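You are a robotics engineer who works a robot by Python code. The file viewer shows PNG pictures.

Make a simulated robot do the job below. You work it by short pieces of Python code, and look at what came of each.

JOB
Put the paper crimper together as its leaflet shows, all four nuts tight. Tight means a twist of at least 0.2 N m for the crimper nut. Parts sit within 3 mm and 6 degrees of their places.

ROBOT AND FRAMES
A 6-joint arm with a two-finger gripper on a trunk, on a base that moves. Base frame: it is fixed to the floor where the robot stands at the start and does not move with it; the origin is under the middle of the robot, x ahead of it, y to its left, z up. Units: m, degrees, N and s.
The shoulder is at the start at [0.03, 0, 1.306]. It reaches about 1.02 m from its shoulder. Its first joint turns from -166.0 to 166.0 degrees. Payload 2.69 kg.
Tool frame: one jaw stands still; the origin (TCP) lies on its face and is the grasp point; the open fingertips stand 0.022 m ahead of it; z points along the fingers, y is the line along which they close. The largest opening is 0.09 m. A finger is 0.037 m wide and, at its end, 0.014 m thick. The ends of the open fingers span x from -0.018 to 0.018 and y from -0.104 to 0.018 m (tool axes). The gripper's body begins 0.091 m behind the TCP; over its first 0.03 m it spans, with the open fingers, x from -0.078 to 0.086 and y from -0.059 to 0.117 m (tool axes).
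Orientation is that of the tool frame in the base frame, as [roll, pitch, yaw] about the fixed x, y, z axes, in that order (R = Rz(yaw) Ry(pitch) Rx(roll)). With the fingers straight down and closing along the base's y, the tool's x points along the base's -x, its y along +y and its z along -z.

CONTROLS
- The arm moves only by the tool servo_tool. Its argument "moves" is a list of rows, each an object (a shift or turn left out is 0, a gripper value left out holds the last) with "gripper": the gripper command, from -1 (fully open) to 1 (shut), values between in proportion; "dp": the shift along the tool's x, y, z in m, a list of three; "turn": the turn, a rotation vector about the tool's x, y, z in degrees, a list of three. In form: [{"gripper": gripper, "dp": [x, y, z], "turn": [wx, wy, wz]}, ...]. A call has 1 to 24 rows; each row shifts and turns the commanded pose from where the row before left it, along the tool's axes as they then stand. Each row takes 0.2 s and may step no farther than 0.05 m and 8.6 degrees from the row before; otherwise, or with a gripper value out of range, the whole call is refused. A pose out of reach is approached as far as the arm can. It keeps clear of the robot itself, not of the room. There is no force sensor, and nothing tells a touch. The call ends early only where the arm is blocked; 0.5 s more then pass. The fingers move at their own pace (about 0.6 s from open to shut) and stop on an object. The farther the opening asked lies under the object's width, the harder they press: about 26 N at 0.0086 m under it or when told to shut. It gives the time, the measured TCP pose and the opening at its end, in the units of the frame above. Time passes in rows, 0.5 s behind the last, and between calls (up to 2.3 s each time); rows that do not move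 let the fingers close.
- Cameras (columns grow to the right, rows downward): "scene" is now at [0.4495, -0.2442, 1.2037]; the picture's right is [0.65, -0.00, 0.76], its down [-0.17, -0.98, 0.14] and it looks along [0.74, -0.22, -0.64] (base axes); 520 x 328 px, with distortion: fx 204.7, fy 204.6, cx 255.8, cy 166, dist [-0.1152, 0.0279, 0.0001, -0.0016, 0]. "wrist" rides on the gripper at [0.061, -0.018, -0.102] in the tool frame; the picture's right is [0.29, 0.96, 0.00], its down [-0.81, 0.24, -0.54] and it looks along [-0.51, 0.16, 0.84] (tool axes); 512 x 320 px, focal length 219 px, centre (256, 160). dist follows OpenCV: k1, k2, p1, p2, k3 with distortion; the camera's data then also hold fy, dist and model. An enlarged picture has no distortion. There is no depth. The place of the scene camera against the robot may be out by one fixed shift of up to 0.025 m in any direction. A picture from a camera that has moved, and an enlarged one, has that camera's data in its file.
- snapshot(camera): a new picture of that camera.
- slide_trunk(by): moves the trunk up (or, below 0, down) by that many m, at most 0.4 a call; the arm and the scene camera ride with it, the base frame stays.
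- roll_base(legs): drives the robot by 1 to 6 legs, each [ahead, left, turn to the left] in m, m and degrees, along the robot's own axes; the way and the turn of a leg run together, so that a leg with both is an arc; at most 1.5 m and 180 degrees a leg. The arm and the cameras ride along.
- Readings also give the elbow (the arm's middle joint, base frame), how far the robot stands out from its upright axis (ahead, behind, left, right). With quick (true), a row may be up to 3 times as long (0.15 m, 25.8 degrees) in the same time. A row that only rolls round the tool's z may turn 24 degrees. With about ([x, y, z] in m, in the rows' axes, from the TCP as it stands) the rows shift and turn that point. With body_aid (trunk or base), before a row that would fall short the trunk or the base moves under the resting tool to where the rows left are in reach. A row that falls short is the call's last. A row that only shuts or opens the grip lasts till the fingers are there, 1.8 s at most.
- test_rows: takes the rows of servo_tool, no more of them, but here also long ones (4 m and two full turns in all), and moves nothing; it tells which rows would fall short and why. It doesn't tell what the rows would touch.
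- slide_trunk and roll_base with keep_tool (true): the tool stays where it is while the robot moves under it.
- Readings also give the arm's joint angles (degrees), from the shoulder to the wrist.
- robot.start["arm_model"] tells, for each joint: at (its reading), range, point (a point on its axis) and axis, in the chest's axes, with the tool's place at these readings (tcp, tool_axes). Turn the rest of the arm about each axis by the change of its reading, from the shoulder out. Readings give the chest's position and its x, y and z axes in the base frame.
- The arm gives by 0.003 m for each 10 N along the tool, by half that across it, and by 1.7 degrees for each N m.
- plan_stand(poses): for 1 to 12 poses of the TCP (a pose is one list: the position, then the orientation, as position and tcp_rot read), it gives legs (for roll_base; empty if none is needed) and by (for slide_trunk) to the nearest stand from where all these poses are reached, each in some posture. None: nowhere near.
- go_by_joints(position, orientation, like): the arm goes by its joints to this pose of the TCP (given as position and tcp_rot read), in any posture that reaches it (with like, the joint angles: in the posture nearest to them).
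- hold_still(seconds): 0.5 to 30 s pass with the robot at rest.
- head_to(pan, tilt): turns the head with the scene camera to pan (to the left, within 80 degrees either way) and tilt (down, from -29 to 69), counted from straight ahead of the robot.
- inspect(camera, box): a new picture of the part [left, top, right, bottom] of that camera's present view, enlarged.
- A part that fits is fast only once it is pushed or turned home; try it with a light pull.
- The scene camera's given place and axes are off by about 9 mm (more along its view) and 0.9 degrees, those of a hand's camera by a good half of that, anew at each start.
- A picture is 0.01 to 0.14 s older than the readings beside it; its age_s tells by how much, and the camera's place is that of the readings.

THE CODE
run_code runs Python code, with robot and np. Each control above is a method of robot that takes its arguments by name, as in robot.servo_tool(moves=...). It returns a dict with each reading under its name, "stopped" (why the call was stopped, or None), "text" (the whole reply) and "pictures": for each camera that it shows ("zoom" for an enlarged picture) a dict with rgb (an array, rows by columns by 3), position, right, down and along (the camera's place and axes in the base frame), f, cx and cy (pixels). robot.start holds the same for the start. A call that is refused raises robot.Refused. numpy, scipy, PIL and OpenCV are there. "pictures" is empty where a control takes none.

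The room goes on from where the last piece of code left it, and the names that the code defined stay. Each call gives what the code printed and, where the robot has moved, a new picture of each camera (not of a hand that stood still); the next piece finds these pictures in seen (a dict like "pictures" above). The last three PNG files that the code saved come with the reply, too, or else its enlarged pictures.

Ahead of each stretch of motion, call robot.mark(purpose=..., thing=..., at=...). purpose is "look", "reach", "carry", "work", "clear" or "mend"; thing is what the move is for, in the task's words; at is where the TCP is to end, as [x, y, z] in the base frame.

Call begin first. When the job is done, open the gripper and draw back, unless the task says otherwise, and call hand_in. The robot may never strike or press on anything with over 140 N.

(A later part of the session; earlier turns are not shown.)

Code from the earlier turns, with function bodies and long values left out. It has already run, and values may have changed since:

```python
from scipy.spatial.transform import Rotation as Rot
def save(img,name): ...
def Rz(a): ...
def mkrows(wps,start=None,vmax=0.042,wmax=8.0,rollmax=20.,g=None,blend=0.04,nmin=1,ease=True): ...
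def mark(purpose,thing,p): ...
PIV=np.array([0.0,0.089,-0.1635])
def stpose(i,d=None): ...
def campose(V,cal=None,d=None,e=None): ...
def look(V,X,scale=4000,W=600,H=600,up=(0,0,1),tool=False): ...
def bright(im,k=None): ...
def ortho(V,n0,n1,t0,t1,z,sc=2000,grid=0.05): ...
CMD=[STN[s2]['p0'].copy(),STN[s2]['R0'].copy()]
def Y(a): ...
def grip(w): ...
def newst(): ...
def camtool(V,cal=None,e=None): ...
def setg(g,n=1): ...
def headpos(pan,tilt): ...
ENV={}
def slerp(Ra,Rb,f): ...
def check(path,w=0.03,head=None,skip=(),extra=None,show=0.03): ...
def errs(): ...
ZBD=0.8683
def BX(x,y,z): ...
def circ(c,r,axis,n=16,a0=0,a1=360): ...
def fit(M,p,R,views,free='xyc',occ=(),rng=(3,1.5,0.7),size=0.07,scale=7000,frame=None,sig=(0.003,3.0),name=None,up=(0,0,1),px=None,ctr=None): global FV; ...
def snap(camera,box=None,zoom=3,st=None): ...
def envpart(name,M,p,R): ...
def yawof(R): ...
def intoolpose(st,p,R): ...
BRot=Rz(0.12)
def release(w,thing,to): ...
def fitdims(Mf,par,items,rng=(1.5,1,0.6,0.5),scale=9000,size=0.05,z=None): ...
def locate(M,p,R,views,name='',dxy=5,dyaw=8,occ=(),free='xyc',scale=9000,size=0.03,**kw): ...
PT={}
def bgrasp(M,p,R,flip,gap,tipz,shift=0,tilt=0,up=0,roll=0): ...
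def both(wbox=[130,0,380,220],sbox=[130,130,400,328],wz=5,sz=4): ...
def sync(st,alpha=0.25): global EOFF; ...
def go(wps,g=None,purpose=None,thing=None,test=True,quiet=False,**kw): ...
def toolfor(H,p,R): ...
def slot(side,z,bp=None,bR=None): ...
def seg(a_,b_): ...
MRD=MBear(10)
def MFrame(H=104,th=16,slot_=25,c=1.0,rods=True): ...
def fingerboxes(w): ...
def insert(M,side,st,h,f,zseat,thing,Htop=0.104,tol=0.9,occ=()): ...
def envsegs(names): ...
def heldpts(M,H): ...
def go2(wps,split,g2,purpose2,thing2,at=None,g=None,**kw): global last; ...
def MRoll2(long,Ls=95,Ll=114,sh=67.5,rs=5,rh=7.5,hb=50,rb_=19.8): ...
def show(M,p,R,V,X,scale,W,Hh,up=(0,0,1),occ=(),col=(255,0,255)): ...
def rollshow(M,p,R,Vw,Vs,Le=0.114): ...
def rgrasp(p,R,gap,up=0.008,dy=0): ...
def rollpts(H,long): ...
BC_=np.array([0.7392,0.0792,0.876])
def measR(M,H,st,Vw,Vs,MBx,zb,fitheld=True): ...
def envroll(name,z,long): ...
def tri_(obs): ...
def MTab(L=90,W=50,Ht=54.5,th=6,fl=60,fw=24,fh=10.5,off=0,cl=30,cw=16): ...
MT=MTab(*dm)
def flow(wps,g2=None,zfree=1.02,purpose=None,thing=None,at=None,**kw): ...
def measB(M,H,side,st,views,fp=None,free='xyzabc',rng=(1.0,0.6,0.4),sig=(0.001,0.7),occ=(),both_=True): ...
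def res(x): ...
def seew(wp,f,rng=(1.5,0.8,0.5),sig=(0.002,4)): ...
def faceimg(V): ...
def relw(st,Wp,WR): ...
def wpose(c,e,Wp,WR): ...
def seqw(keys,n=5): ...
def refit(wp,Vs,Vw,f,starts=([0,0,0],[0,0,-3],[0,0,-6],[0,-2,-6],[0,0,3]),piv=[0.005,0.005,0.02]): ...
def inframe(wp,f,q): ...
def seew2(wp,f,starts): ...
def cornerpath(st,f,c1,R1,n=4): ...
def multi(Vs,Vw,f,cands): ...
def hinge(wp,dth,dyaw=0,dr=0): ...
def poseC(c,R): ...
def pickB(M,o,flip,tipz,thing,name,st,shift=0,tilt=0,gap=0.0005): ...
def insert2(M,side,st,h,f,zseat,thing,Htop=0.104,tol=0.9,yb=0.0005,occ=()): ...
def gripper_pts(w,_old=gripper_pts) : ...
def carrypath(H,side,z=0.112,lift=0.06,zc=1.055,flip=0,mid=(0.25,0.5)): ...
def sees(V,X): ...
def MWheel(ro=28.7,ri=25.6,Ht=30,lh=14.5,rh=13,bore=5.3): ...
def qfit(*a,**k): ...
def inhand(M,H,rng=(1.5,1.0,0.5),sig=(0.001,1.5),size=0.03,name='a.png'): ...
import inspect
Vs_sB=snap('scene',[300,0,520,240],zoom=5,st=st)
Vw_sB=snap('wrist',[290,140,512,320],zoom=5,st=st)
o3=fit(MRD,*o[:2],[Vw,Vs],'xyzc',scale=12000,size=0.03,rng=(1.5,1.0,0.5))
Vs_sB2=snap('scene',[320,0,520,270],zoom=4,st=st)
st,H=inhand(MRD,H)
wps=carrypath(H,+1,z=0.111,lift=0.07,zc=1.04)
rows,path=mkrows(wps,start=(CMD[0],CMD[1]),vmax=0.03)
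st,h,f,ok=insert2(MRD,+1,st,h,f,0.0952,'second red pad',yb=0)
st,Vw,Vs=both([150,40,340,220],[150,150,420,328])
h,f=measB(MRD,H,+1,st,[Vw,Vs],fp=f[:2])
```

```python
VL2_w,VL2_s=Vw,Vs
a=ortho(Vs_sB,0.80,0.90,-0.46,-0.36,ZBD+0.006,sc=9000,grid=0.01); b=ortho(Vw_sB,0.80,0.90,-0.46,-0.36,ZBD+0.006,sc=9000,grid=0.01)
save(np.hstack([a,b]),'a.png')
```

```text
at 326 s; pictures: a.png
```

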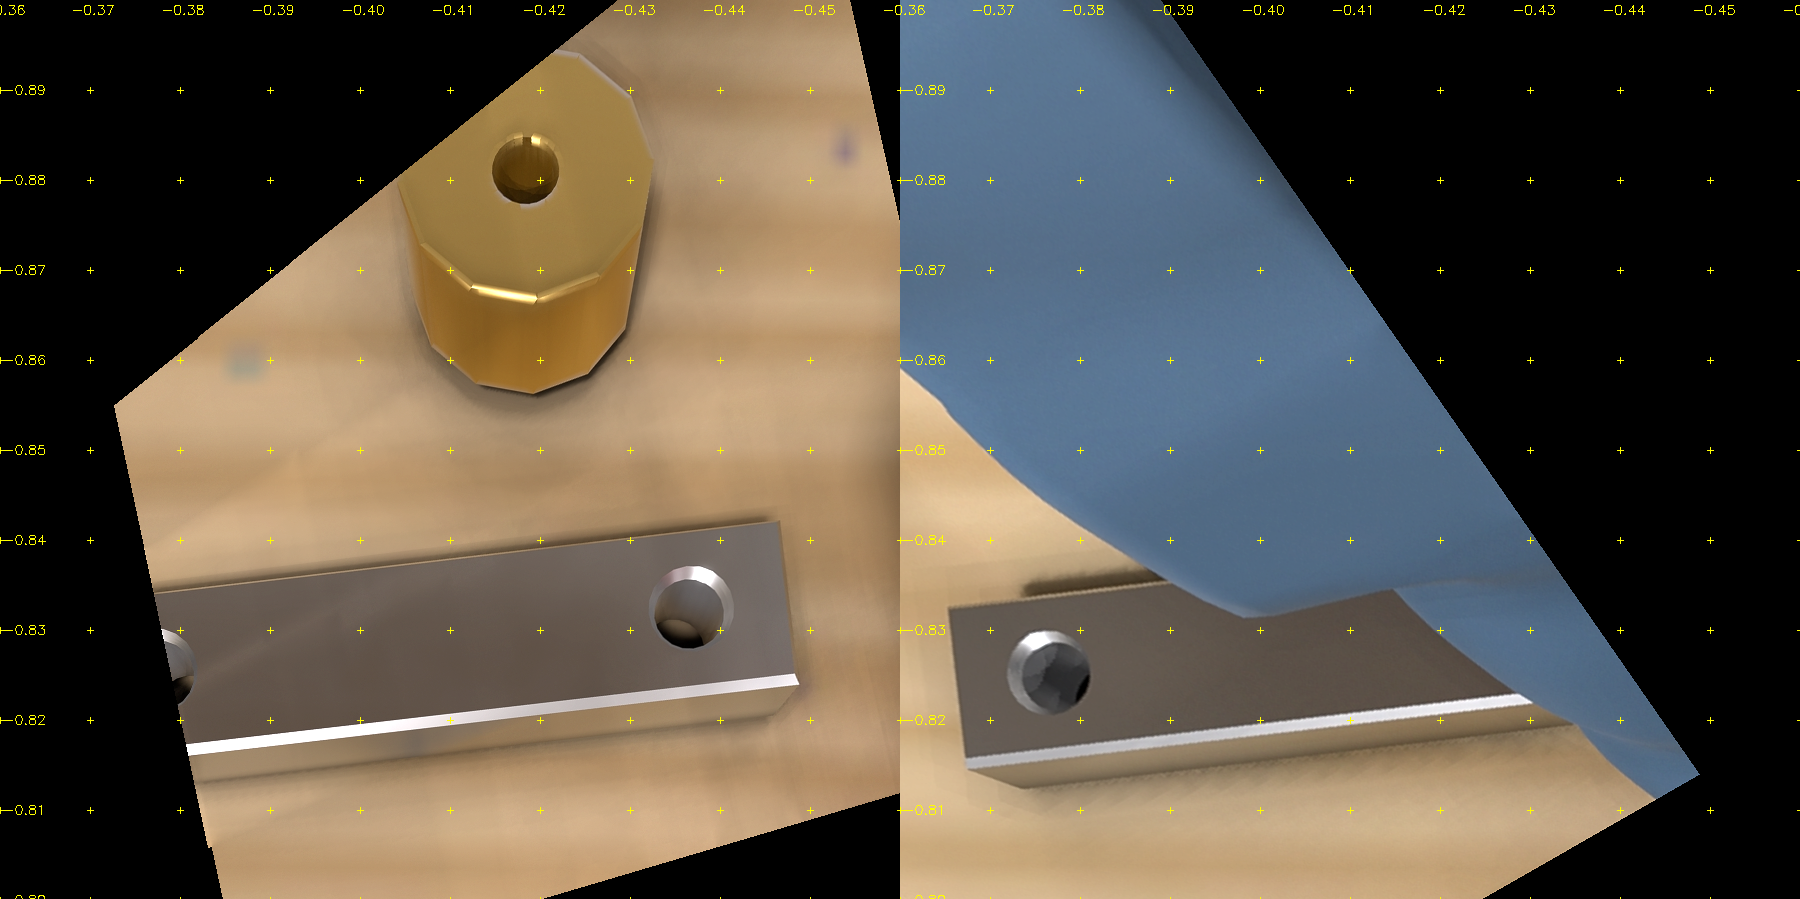

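```python
def MStrap(L=78,W=17.5,h=8,c=0.7,rh=4.5):
    E=[seg((sx*L/2,-W/2+c,h),(sx*L/2,W/2-c,h)) for sx in (1,-1)]+[seg((sx*L/2,-W/2,0),(sx*L/2,W/2,0)) for sx in (1,-1)]
    for sy in (1,-1):
        E+=[seg((-L/2,sy*(W/2-c),h),(L/2,sy*(W/2-c),h)),seg((-L/2,sy*W/2,h-c),(L/2,sy*W/2,h-c)),seg((-L/2,sy*W/2,0),(L/2,sy*W/2,0))]
        for sx in (1,-1): E+=[seg((sx*L/2,sy*W/2,0),(sx*L/2,sy*W/2,h-c))]
    for sx in (1,-1): E+=circ((sx*29,0,h),rh,2,20)
    return dict(edges=E,boxes=[BX((-L/2,L/2),(-W/2+0.3,W/2-0.3),(0,h-0.3))],ctr=[0,0,h/2000],h=h/1000,W=W/1000)
def MNut(r=13,h=10.5,c=0.5,rh=3.5):
    E=[]
    P=lambda rr,z,k:(rr*np.cos(np.radians(15+30*k)),rr*np.sin(np.radians(15+30*k)),z)
    for k in range(12):
        E+=[seg(P(r-c,h,k),P(r-c,h,k+1)),seg(P(r,h-c,k),P(r,h-c,k+1)),seg(P(r,0,k),P(r,0,k+1)),seg(P(r,0,k),P(r,h-c,k))]
    E+=circ((0,0,h),rh,2,16)
    a=r*np.cos(np.radians(15))-0.3; b=r*np.sin(np.radians(15))
    return dict(edges=E,boxes=[(np.array([0,0,(h-0.3)/2000]),np.array([a,b,(h-0.3)/2])/1000,Rz(30*k)) for k in range(6)],ctr=[0,0,h/2000],h=h/1000,W=2*(a+0.3)/1000)
pB=np.array([0.8265,-0.4065,ZBD]); RB_=Rz(-83.6)
ims=[]
for V in [Vs_sB,Vw_sB,Vs_sB2]:
    ims.append(show(MStrap(),pB,RB_,V,pB,6500,620,620))
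save(np.hstack(ims),'a.png')
pD=np.array([0.872,-0.4185,ZBD])
save(np.hstack([show(MNut(),pD,Rz(10),V,pD,12000,620,620) for V in [Vs_sB,Vw_sB,Vs_sB2]]),'b.png')
```

```text
at 326 s; pictures: a.png, b.png
```

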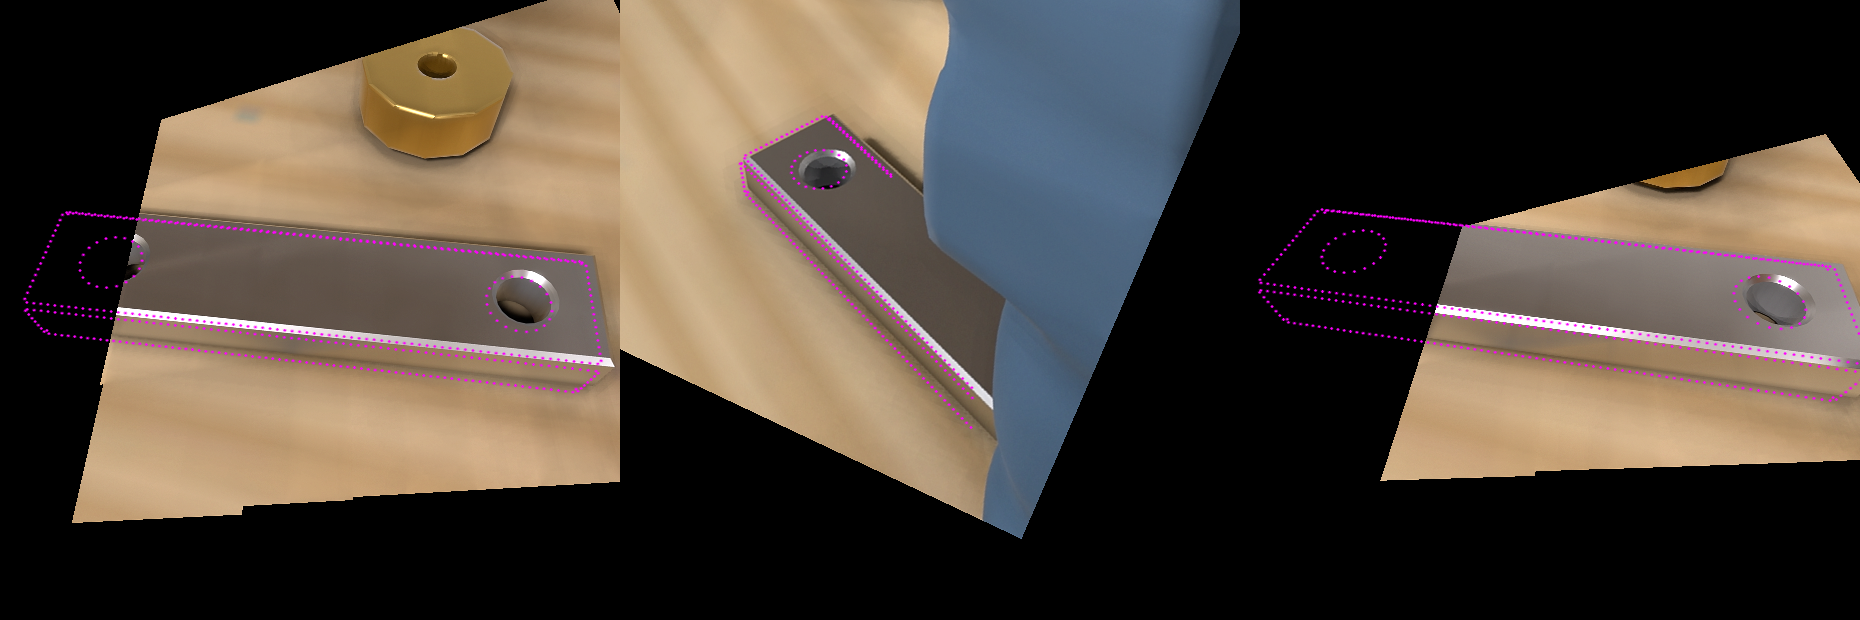

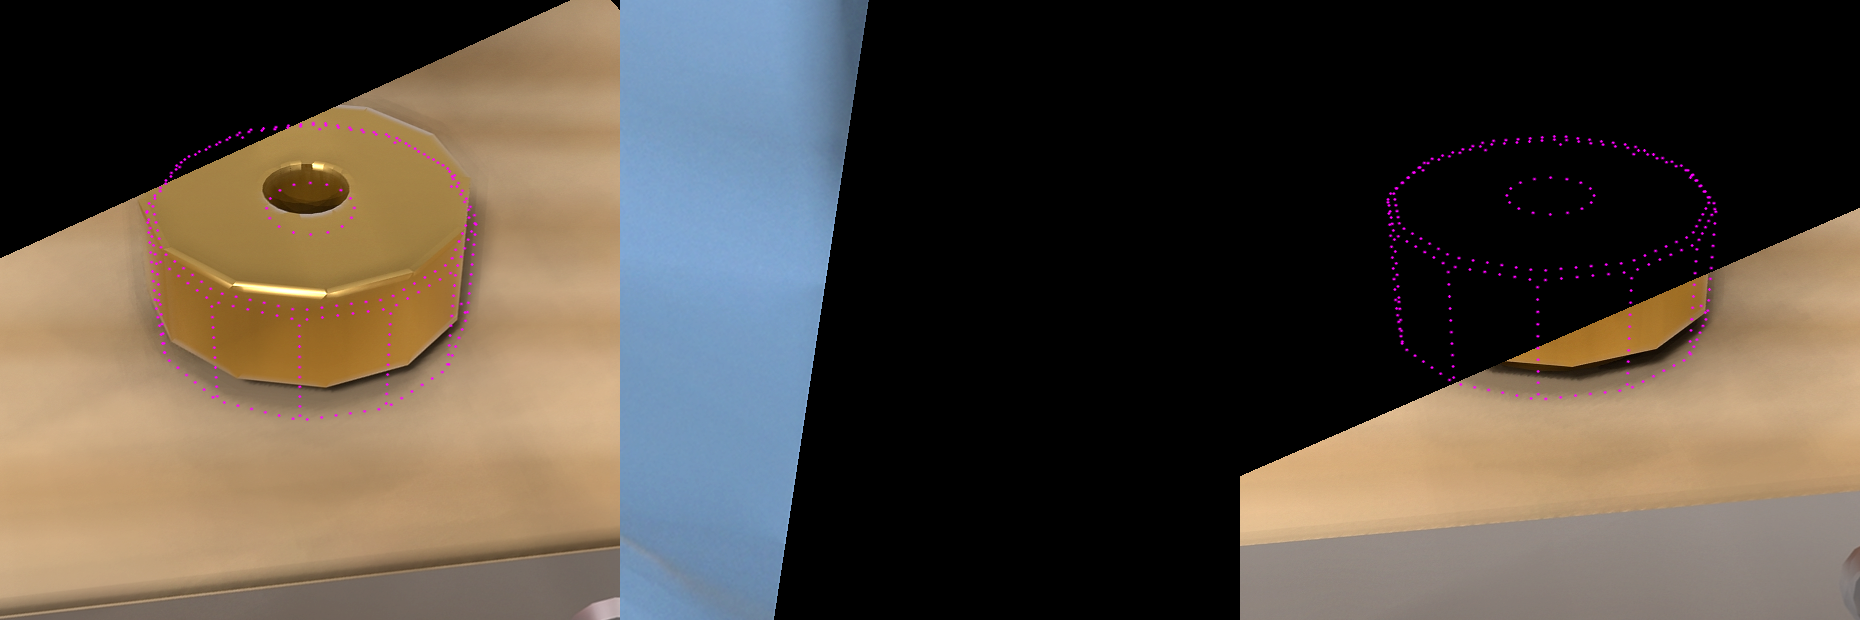

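```python
def MStrap(L=78,W=18,h=8,c=0.8,rh=4.5,hx=29):
    E=[seg((sx*L/2,-W/2+c,h),(sx*L/2,W/2-c,h)) for sx in (1,-1)]+[seg((sx*L/2,-W/2+c,0),(sx*L/2,W/2-c,0)) for sx in (1,-1)]
    for sy in (1,-1):
        E+=[seg((-L/2,sy*(W/2-c),h),(L/2,sy*(W/2-c),h)),seg((-L/2,sy*W/2,h-c),(L/2,sy*W/2,h-c)),seg((-L/2,sy*W/2,c),(L/2,sy*W/2,c))]
        for sx in (1,-1): E+=[seg((sx*L/2,sy*W/2,c),(sx*L/2,sy*W/2,h-c))]
    for sx in (1,-1): E+=circ((sx*hx,0,h),rh,2,20)
    return dict(edges=E,boxes=[BX((-L/2,L/2),(-W/2+c,W/2-c),(0,h)),BX((-L/2,L/2),(-W/2,W/2),(c,h-c))],ctr=[0,0,h/2000],h=h/1000,W=W/1000)
pB=np.array([0.8277,-0.4073,ZBD])
par,po_=fitdims(MStrap,[78,18,7.5,0.8,4.5,29],[(pB,RB_,[Vs_sB,Vw_sB,Vs_sB2])],rng=(1.0,0.6,0.4,0.3),scale=10000)
MS=MStrap(*par); pB,RB_=po_[0]
save(np.hstack([show(MS,pB,RB_,V,pB+RB_@[dx,0,0],12000,620,620) for V,dx in [(Vs_sB,0.02),(Vw_sB,-0.02),(Vs_sB2,0.02)]]),'a.png')
def MNut(r=13,h=10,c=0.5,rh=3.5):
    E=[]
    P=lambda rr,z,k:(rr*np.cos(np.radians(15+30*k)),rr*np.sin(np.radians(15+30*k)),z)
    for k in range(12):
        E+=[seg(P(r-c,h,k),P(r-c,h,k+1)),seg(P(r,h-c,k),P(r,h-c,k+1)),seg(P(r,c,k),P(r,c,k+1)),seg(P(r,c,k),P(r,h-c,k))]
    E+=circ((0,0,h),rh,2,16)
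    a=r*np.cos(np.radians(15))-0.15; b=r*np.sin(np.radians(15))
    return dict(edges=E,boxes=[(np.array([0,0,h/2000]),np.array([a,b,h/2-c])/1000,Rz(30*k)) for k in range(6)],ctr=[0,0,h/2000],h=h/1000,W=2*(a+0.15)/1000)
pD=np.array([0.875,-0.4180,ZBD])
o=locate(MNut(),pD,Rz(15),[Vs_sB,Vs_sB2],'nutD',dxy=3,dyaw=14,scale=12000)
parN,po_=fitdims(MNut,[13,10,0.5,3.5],[(o[0],o[1],[Vs_sB,Vs_sB2])],rng=(1.0,0.6,0.4,0.3),scale=14000,size=0.025)
MN=MNut(*parN); pD,RD=po_[0]
save(np.hstack([show(MN,pD,RD,V,pD,16000,620,620) for V in [Vs_sB,Vs_sB2]]),'b.png')
```

```text
dims [80.21 18.52  7.21  0.83  4.64 29.85] poses [[828.1, -407.3, -83.6]]
fit nutD (coarse [ 0.  -0.5], yaw 23.0) p [ 0.8751 -0.4186  0.8683] d mm [ 0.08 -0.09  0.  ] deg [ 0.    0.   -1.91] n [89, 10] inl 0.60
dims [13.65  9.4   0.    3.57] poses [[876.2, -418.2, 20.2]]
at 326 s; pictures: a.png, b.png
```

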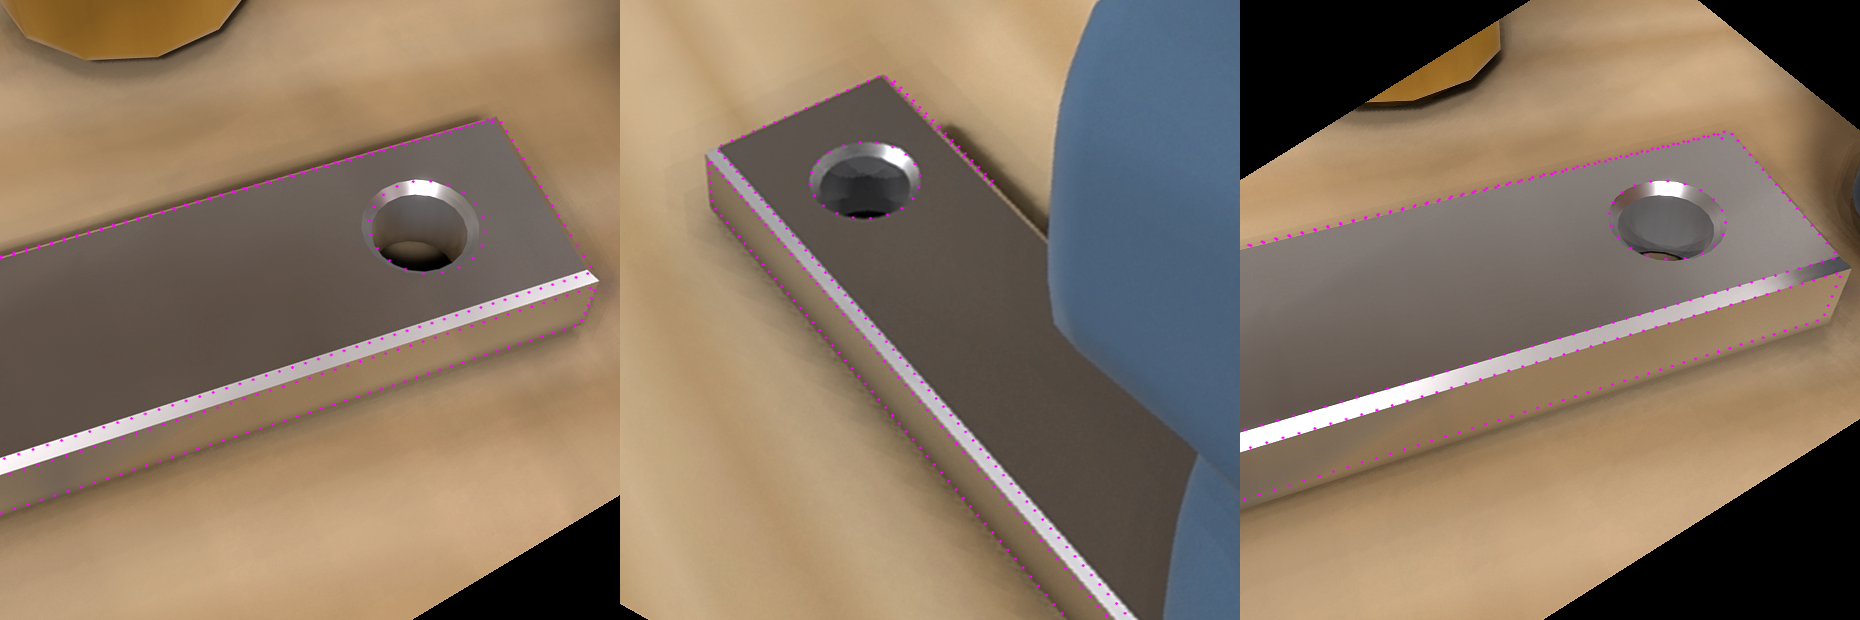

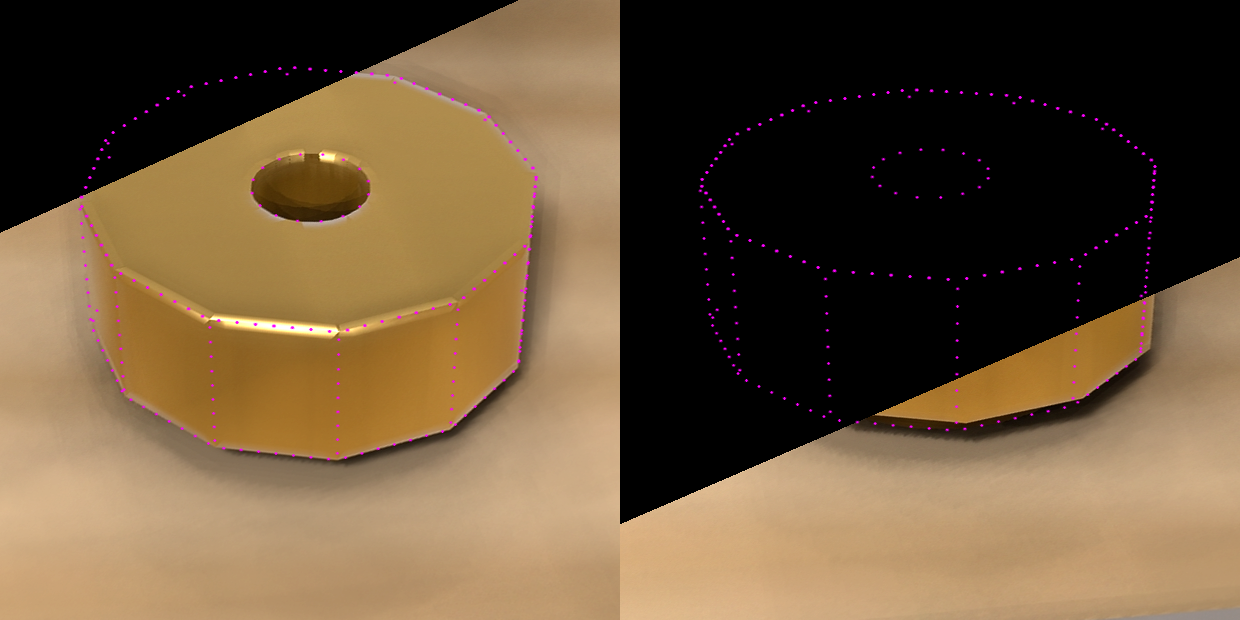

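```python
MS=MStrap(78,18,7,0.8,4.5,29); MN=MNut(13.2,9.2,0.3,3.5)
PT['strapB']=(pB,RB_); PT['nutD']=(pD,RD)
envpart('rL',MRD,*slot(1,0.0955,BC_))
def longrows(wps):
    pc,Rc=CMD[0],CMD[1]; rows=[]
    for p,R in wps:
        rows.append({'dp':[float(x) for x in Rc.T@(p-pc)],'turn':[float(x) for x in np.degrees(Rot.from_matrix(Rc.T@R).as_rotvec())]}); pc,Rc=p,R
    return rows
def treach(wps): return robot.test_rows(moves=longrows(wps))['text']
up=(CMD[0]+[0,0,0.05],CMD[1])
print(treach([up,(np.array([0.739,0.009,1.04]),Y(0)),(np.array([0.739,0.009,1.003]),Y(0))]))
for nm,(a,b) in dict(RF=(-0.029,-0.08),RR=(0.029,-0.08),LF=(-0.029,0.08),LR=(0.029,0.08)).items():
    c=BC_+BRot@[a,b,0]; c[2]=1.011
    for sg in (1,-1):
        w=[up,(c+[0,0.013,0.02],Y(0))]+[(c+Y(sg*y)@[0,0.013,0],Y(sg*y)) for y in range(0,151,30)]
        print(nm,sg,treach(w)[:300])
```

```text
every row is in reach
RF 1 every row is in reach
RF -1 every row is in reach
RR 1 every row is in reach
RR -1 every row is in reach
LF 1 every row is in reach
LF -1 would fall short: row 8 (row 8: joint 6 at its end (1 is at the shoulder); short by 0.002 m and 7.0 degrees; the last pose is in reach with the trunk moved by 0.35 m; with body_aid the robot looks for a place from which the rows are in reach)
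LR 1 every row is in reach
LR -1 would fall short: row 8 (row 8: joint 6 at its end (1 is at the shoulder); short by 0.001 m and 4.0 degrees; the last pose is in reach with the trunk moved by 0.35 m; with body_aid the robot looks for a place from which the rows are in reach)
at 326 s; pictures: scene, wrist
```

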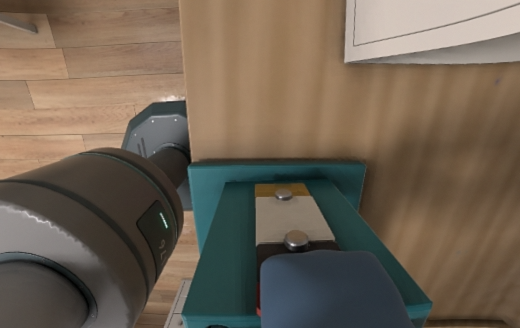

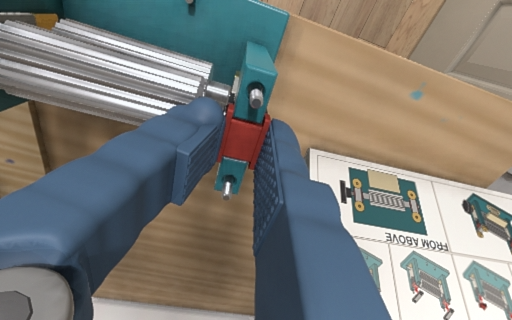

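```python
print(ENV['strapA:0'],ENV['strapB:0'])
pA=np.r_[ENV['strapA:0'][0][:2],ZBD]; RA_=Rz(40.6)
o=locate(MS,pA,RA_,[Vw_sB],'strapA',dxy=6,dyaw=4,scale=5000,size=0.05); save(o[2],'a.png')
PT['strapA']=(pA,RA_)
for flip in (0,1):
    pg,Rg=bgrasp(MS,pA,RA_,flip,0.002,0.0); pre=pg+[0,0,0.024]
    c=CMD[0]
    wps=[(c+[0,0.002,0.004],CMD[1]),(c+[0,0.002,0.055],CMD[1]),(np.array([0.77,-0.03,1.05]),slerp(CMD[1],Rg,0.5)),(np.r_[pre[:2]+[-0.005,0.01],1.0],Rg),(pre,Rg),(pg,Rg)]
    rows,path=mkrows(wps,start=(CMD[0],CMD[1]))
    print(flip,len(rows),pre); check(path[3:],0.026,show=0.02)
```

```text
(array([ 0.86  , -0.26  ,  0.8713]), array([0.039, 0.009, 0.003]), array([[ 0.7593, -0.6508,  0.    ],
       [ 0.6508,  0.7593,  0.    ],
       [ 0.    ,  0.    ,  1.    ]])) (array([ 0.826 , -0.408 ,  0.8713]), array([0.039, 0.009, 0.003]), array([[ 0.1115,  0.9938,  0.    ],
       [-0.9938,  0.1115, -0.    ],
       [-0.    ,  0.    ,  1.    ]]))
fit strapA (coarse [1. 1.], yaw 40.6) p [ 0.8608 -0.2592  0.8683] d mm [-0.19 -0.16  0.  ] deg [ 0.    0.   -0.31] n [215] inl 0.81
0 16 [ 0.8524 -0.2511  0.9143]
J range [-17.  -3. 104.   0.  47. -65.] [ 26.  25. 118.   1.  65.  10.]
[(('fix', 'board'), 0, 12), (('mov', 'board'), 0, 12), (('fix', 'strapA:0'), 3, 12), (('mov', 'strapA:0'), 7, 12), (('fix', 'bench'), 10, 12), (('mov', 'bench'), 10, 12), (('fix', 'table:0'), 18, 12), (('mov', 'cradlerollA0'), 18, 12)]
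1 23 [ 0.8676 -0.2689  0.9143]
J range [-23.  -3. 100.   0.  49.  40.] [ 27.  27. 118.   1.  65. 114.]
[(('fix', 'board'), 0, 19), (('mov', 'board'), 0, 19), (('fix', 'strapA:0'), 3, 19), (('mov', 'strapA:0'), 7, 19), (('mov', 'table:0'), 8, 19), (('fix', 'bench'), 10, 19), (('mov', 'bench'), 10, 19)]
at 326 s; pictures: a.png
```

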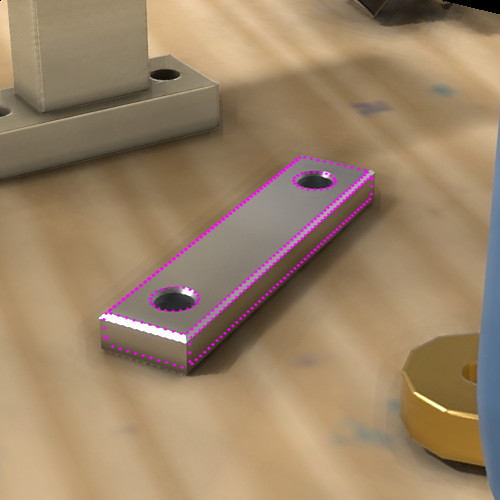

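```python
pA,RA_=o[:2]
pg,Rg=bgrasp(MS,pA,RA_,0,0.003,0.0); pre=pg+[0,0,0.022]
c=CMD[0].copy()
wps=[(c+[0,0.002,0.004],CMD[1]),(c+[0,0.002,0.055],CMD[1]),(np.array([0.77,-0.03,1.05]),slerp(CMD[1],Rg,0.5)),(np.r_[pre[:2]+[-0.005,0.0],1.0],Rg),(pre,Rg)]
release(0.029,'second red pad',c+[0,0.002,0.055])
flow(wps,purpose='reach',thing='steel strap',at=pg)
errs()
st,Vw,Vs=both([130,0,380,260],[130,130,440,328])
o=locate(MS,pA,RA_,[Vw,Vs],'strapA',dxy=4,dyaw=3,scale=9000,size=0.045); save(o[2],'a.png'); print(o[0],yawof(o[1]))
```

```text
p [0.7405 0.172  0.9928] open 0.0286 J [-30.0, 3.7, 0.0, 118.9, 0.9, 56.3, 29.9] err mm [-0.8  1.3 -0.6] rot [ 0.17 -0.31  0.59]
p [ 0.8548 -0.2475  0.9118] open 0.0286 J [25.7, 21.9, 0.0, 108.0, 0.6, 50.0, -65.3] err mm [ 2.2  1.9 -0.5] rot [ 0.49 -0.11  0.41]
settled err mm [ 1.7  1.4 -1.5] rot [ 0.38 -0.06  0.34]
fit strapA (coarse [-1.  -1.5], yaw 41.3) p [ 0.8601 -0.2607  0.8683] d mm [ 0.3  -0.02  0.  ] deg [ 0.    0.   -0.74] n [187, 76] inl 0.82
[ 0.8601 -0.2607  0.8683] 40.55585067406733
at 330 s; pictures: scene, wrist, a.png
```

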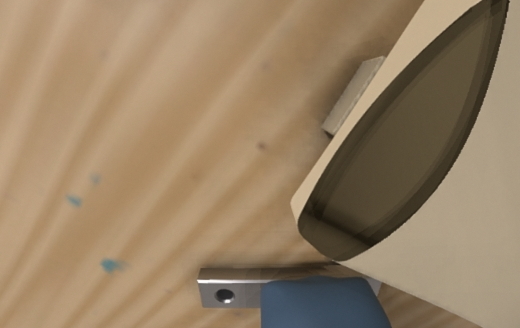

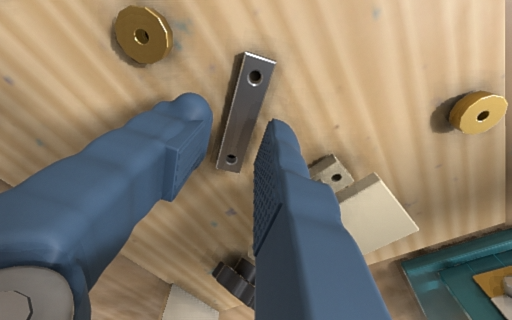

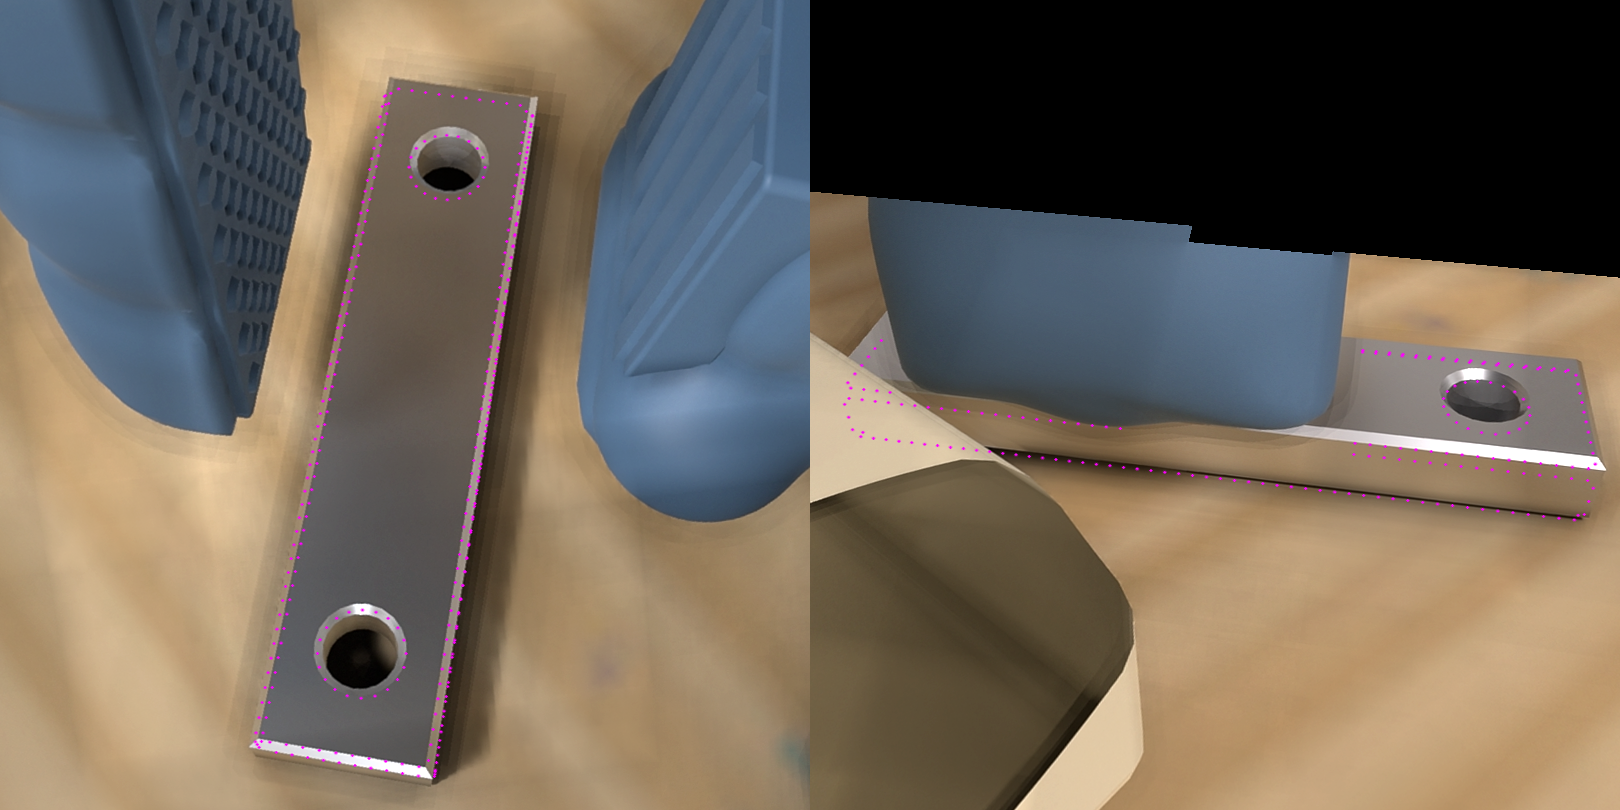

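```python
VsA_w,VsA_s=Vw,Vs
def MStrap(L=78,W=18,h=8,c=0.8,rh=4.5,hx=29,z0=0):
    E=[]; h=h+z0
    for sx in (1,-1):
        E+=[seg((sx*(L/2-c),-W/2+c,h),(sx*(L/2-c),W/2-c,h)),seg((sx*L/2,-W/2,h-c),(sx*L/2,W/2,h-c)),seg((sx*L/2,-W/2,z0+c),(sx*L/2,W/2,z0+c))]
    for sy in (1,-1):
        E+=[seg((-L/2+c,sy*(W/2-c),h),(L/2-c,sy*(W/2-c),h)),seg((-L/2,sy*W/2,h-c),(L/2,sy*W/2,h-c)),seg((-L/2,sy*W/2,z0+c),(L/2,sy*W/2,z0+c))]
        for sx in (1,-1): E+=[seg((sx*L/2,sy*W/2,z0+c),(sx*L/2,sy*W/2,h-c))]
    for sx in (1,-1): E+=circ((sx*hx,0,h),rh,2,20)
    return dict(edges=E,boxes=[BX((-L/2+c,L/2-c),(-W/2+c,W/2-c),(z0,h)),BX((-L/2,L/2),(-W/2,W/2),(z0+c,h-c))],ctr=[0,0,h/2000],h=h/1000,W=W/1000)
par,po_=fitdims(MStrap,[79,18,8,0.8,4.5,29,0.5],[(o[0],o[1],[Vw,Vs])],rng=(1.0,0.6,0.4,0.3),scale=10000)
M_=MStrap(*par)
save(np.hstack([show(M_,*po_[0],V,po_[0][0],10000,900,900) for V in (Vw,Vs)]),'a.png')
```

```text
dims [79.91 18.06  8.08  0.83  4.63 28.86  0.61] poses [[860.2, -260.7, 40.2]]
at 330 s; pictures: a.png
```

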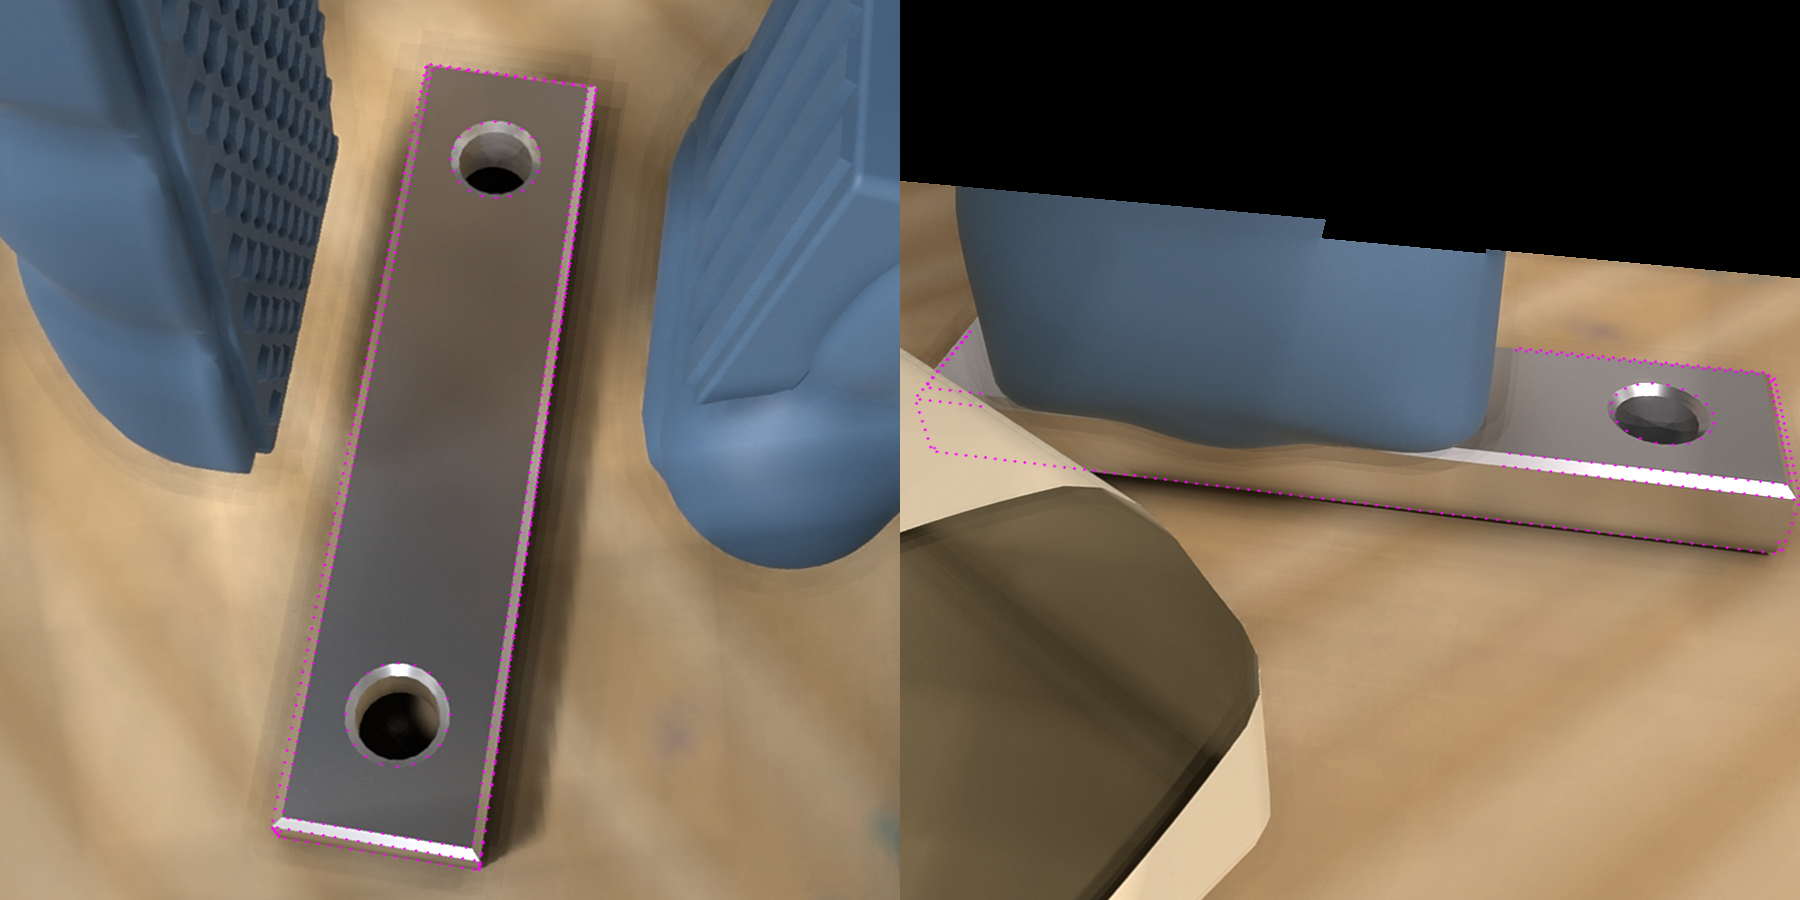

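```python
MS=MStrap(80,18,8,0.8,4.6,29,0)
o=fit(MS,po_[0][0]+[0,0,0.0006],po_[0][1],[Vw,Vs],'xyzc',scale=9000,size=0.045,rng=(0.6,0.4))
pg,Rg=bgrasp(MS,*o[:2],0,0.0005,-0.0002); pm,_=bgrasp(MS,*o[:2],0,0.002,0.0,up=0.010)
check([(CMD[0],CMD[1]),(pm,Rg),(pg,Rg)],0.029,show=0.045)
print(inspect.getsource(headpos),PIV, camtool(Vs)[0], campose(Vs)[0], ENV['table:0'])
Vt=snap('wrist',[280,120,450,290],zoom=5,st=st)
save(show(MT,*PT['table'][:2],Vt,PT['table'][0]+[0,0,0.03],6000,900,900),'a.png')
```

```text
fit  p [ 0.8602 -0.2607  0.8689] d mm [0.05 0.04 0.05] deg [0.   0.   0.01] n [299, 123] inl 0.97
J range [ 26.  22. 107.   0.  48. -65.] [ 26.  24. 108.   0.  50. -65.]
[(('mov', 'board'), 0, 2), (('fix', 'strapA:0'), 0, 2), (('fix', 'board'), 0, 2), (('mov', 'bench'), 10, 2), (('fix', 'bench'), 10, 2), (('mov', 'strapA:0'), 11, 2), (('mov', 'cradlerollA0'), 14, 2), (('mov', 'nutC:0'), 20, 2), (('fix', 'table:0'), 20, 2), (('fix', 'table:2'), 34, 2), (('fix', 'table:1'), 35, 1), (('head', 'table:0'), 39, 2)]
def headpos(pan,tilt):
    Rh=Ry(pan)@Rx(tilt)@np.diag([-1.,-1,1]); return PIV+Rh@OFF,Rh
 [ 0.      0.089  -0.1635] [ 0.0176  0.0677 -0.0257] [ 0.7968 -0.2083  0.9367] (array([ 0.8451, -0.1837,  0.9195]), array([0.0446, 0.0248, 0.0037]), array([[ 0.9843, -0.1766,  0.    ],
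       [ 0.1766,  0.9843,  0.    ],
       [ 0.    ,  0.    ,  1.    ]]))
at 330 s; pictures: a.png
```

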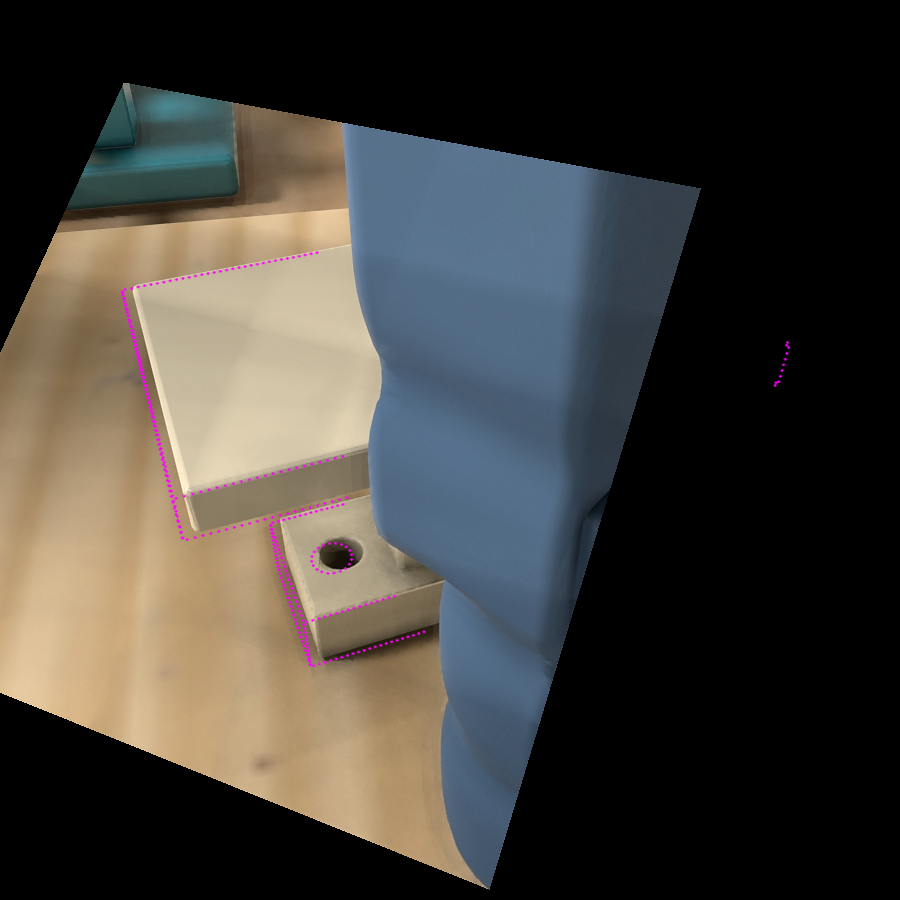

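```python
sync(st); mark('reach','steel strap',pg)
go([(pm,Rg),(pg,Rg)],vmax=0.012,blend=0.004); errs()
st=newst(); Vw=snap('wrist',[150,10,340,220],zoom=5,st=st)
o3=fit(MS,*o[:2],[Vw],'xyzc',scale=9000,size=0.045,rng=(1.5,1.0,0.5)); save(o3[2],'a.png'); print(intoolpose(st,*o3[:2]))
```

```text
p [ 0.8526 -0.2527  0.8922] open 0.0286 J [26.1, 23.7, 0.0, 108.7, 0.1, 47.9, -64.8] err mm [-1.   0.2  1.5] rot [0.24 0.33 0.08]
settled err mm [-0.6 -0.2  0.9] rot [ 0.13  0.32 -0.07]
fit  p [ 0.8608 -0.2605  0.8676] d mm [ 0.63  0.19 -1.33] deg [ 0.  0. -0.] n [286] inl 0.95
(array([-0.0013, -0.0108,  0.0239]), array([[-1.    ,  0.0011,  0.0028],
       [ 0.0011,  1.    ,  0.0054],
       [-0.0028,  0.0054, -1.    ]]))
at 331 s; pictures: scene, wrist, a.png
```

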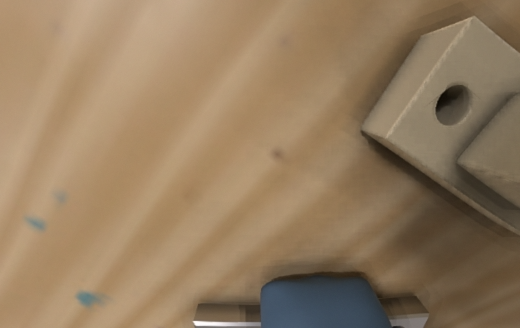

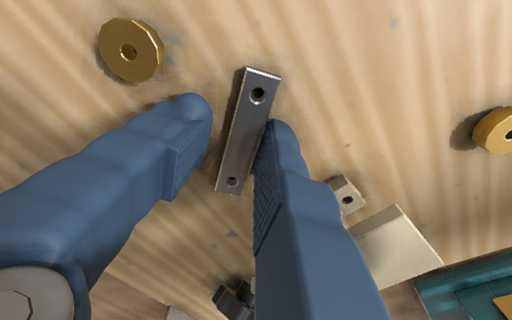

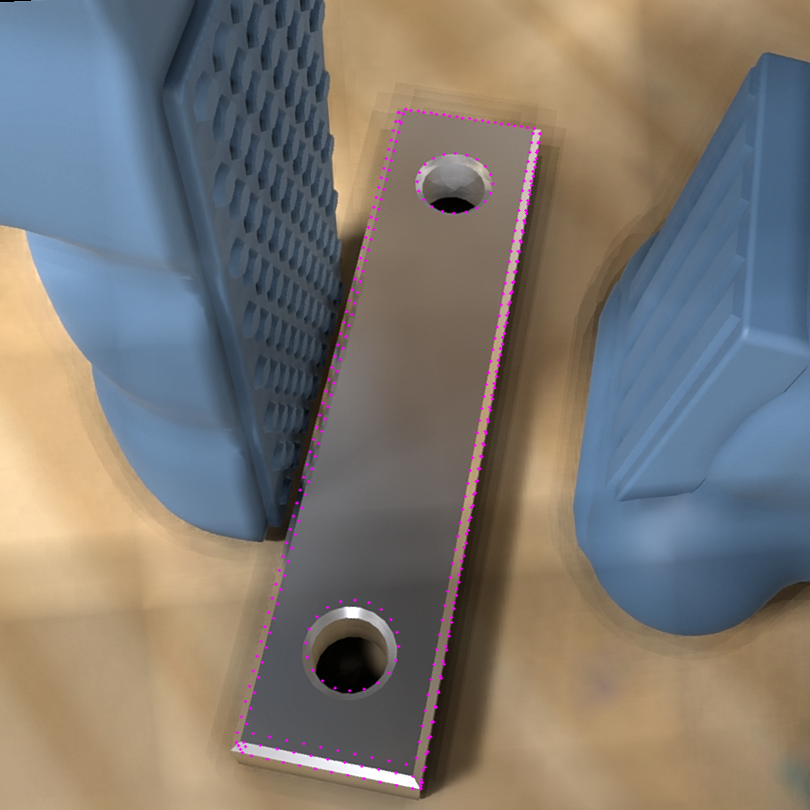

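```python
Vs=snap('scene',[150,240,450,328],zoom=5,st=st)
o3=fit(MS,o[0]+[0,0,0.0005],o[1],[Vw,Vs],'xyzc',scale=9000,size=0.045,rng=(1.0,0.6,0.4)); save(o3[2],'a.png'); print(intoolpose(st,*o3[:2]))
save(bright(look(Vs,stpose(st)[0]+stpose(st)[1]@[0,0.005,0.02],16000,1600,600)['rgb']),'b.png')
```

```text
fit  p [ 0.86   -0.2613  0.8688] d mm [-0.23 -0.6  -0.66] deg [ 0.    0.   -0.01] n [326, 61] inl 0.98
(array([-0.0001, -0.0109,  0.0228]), array([[-1.    ,  0.001 ,  0.0028],
       [ 0.001 ,  1.    ,  0.0054],
       [-0.0028,  0.0054, -1.    ]]))
at 331 s; pictures: a.png, b.png
```

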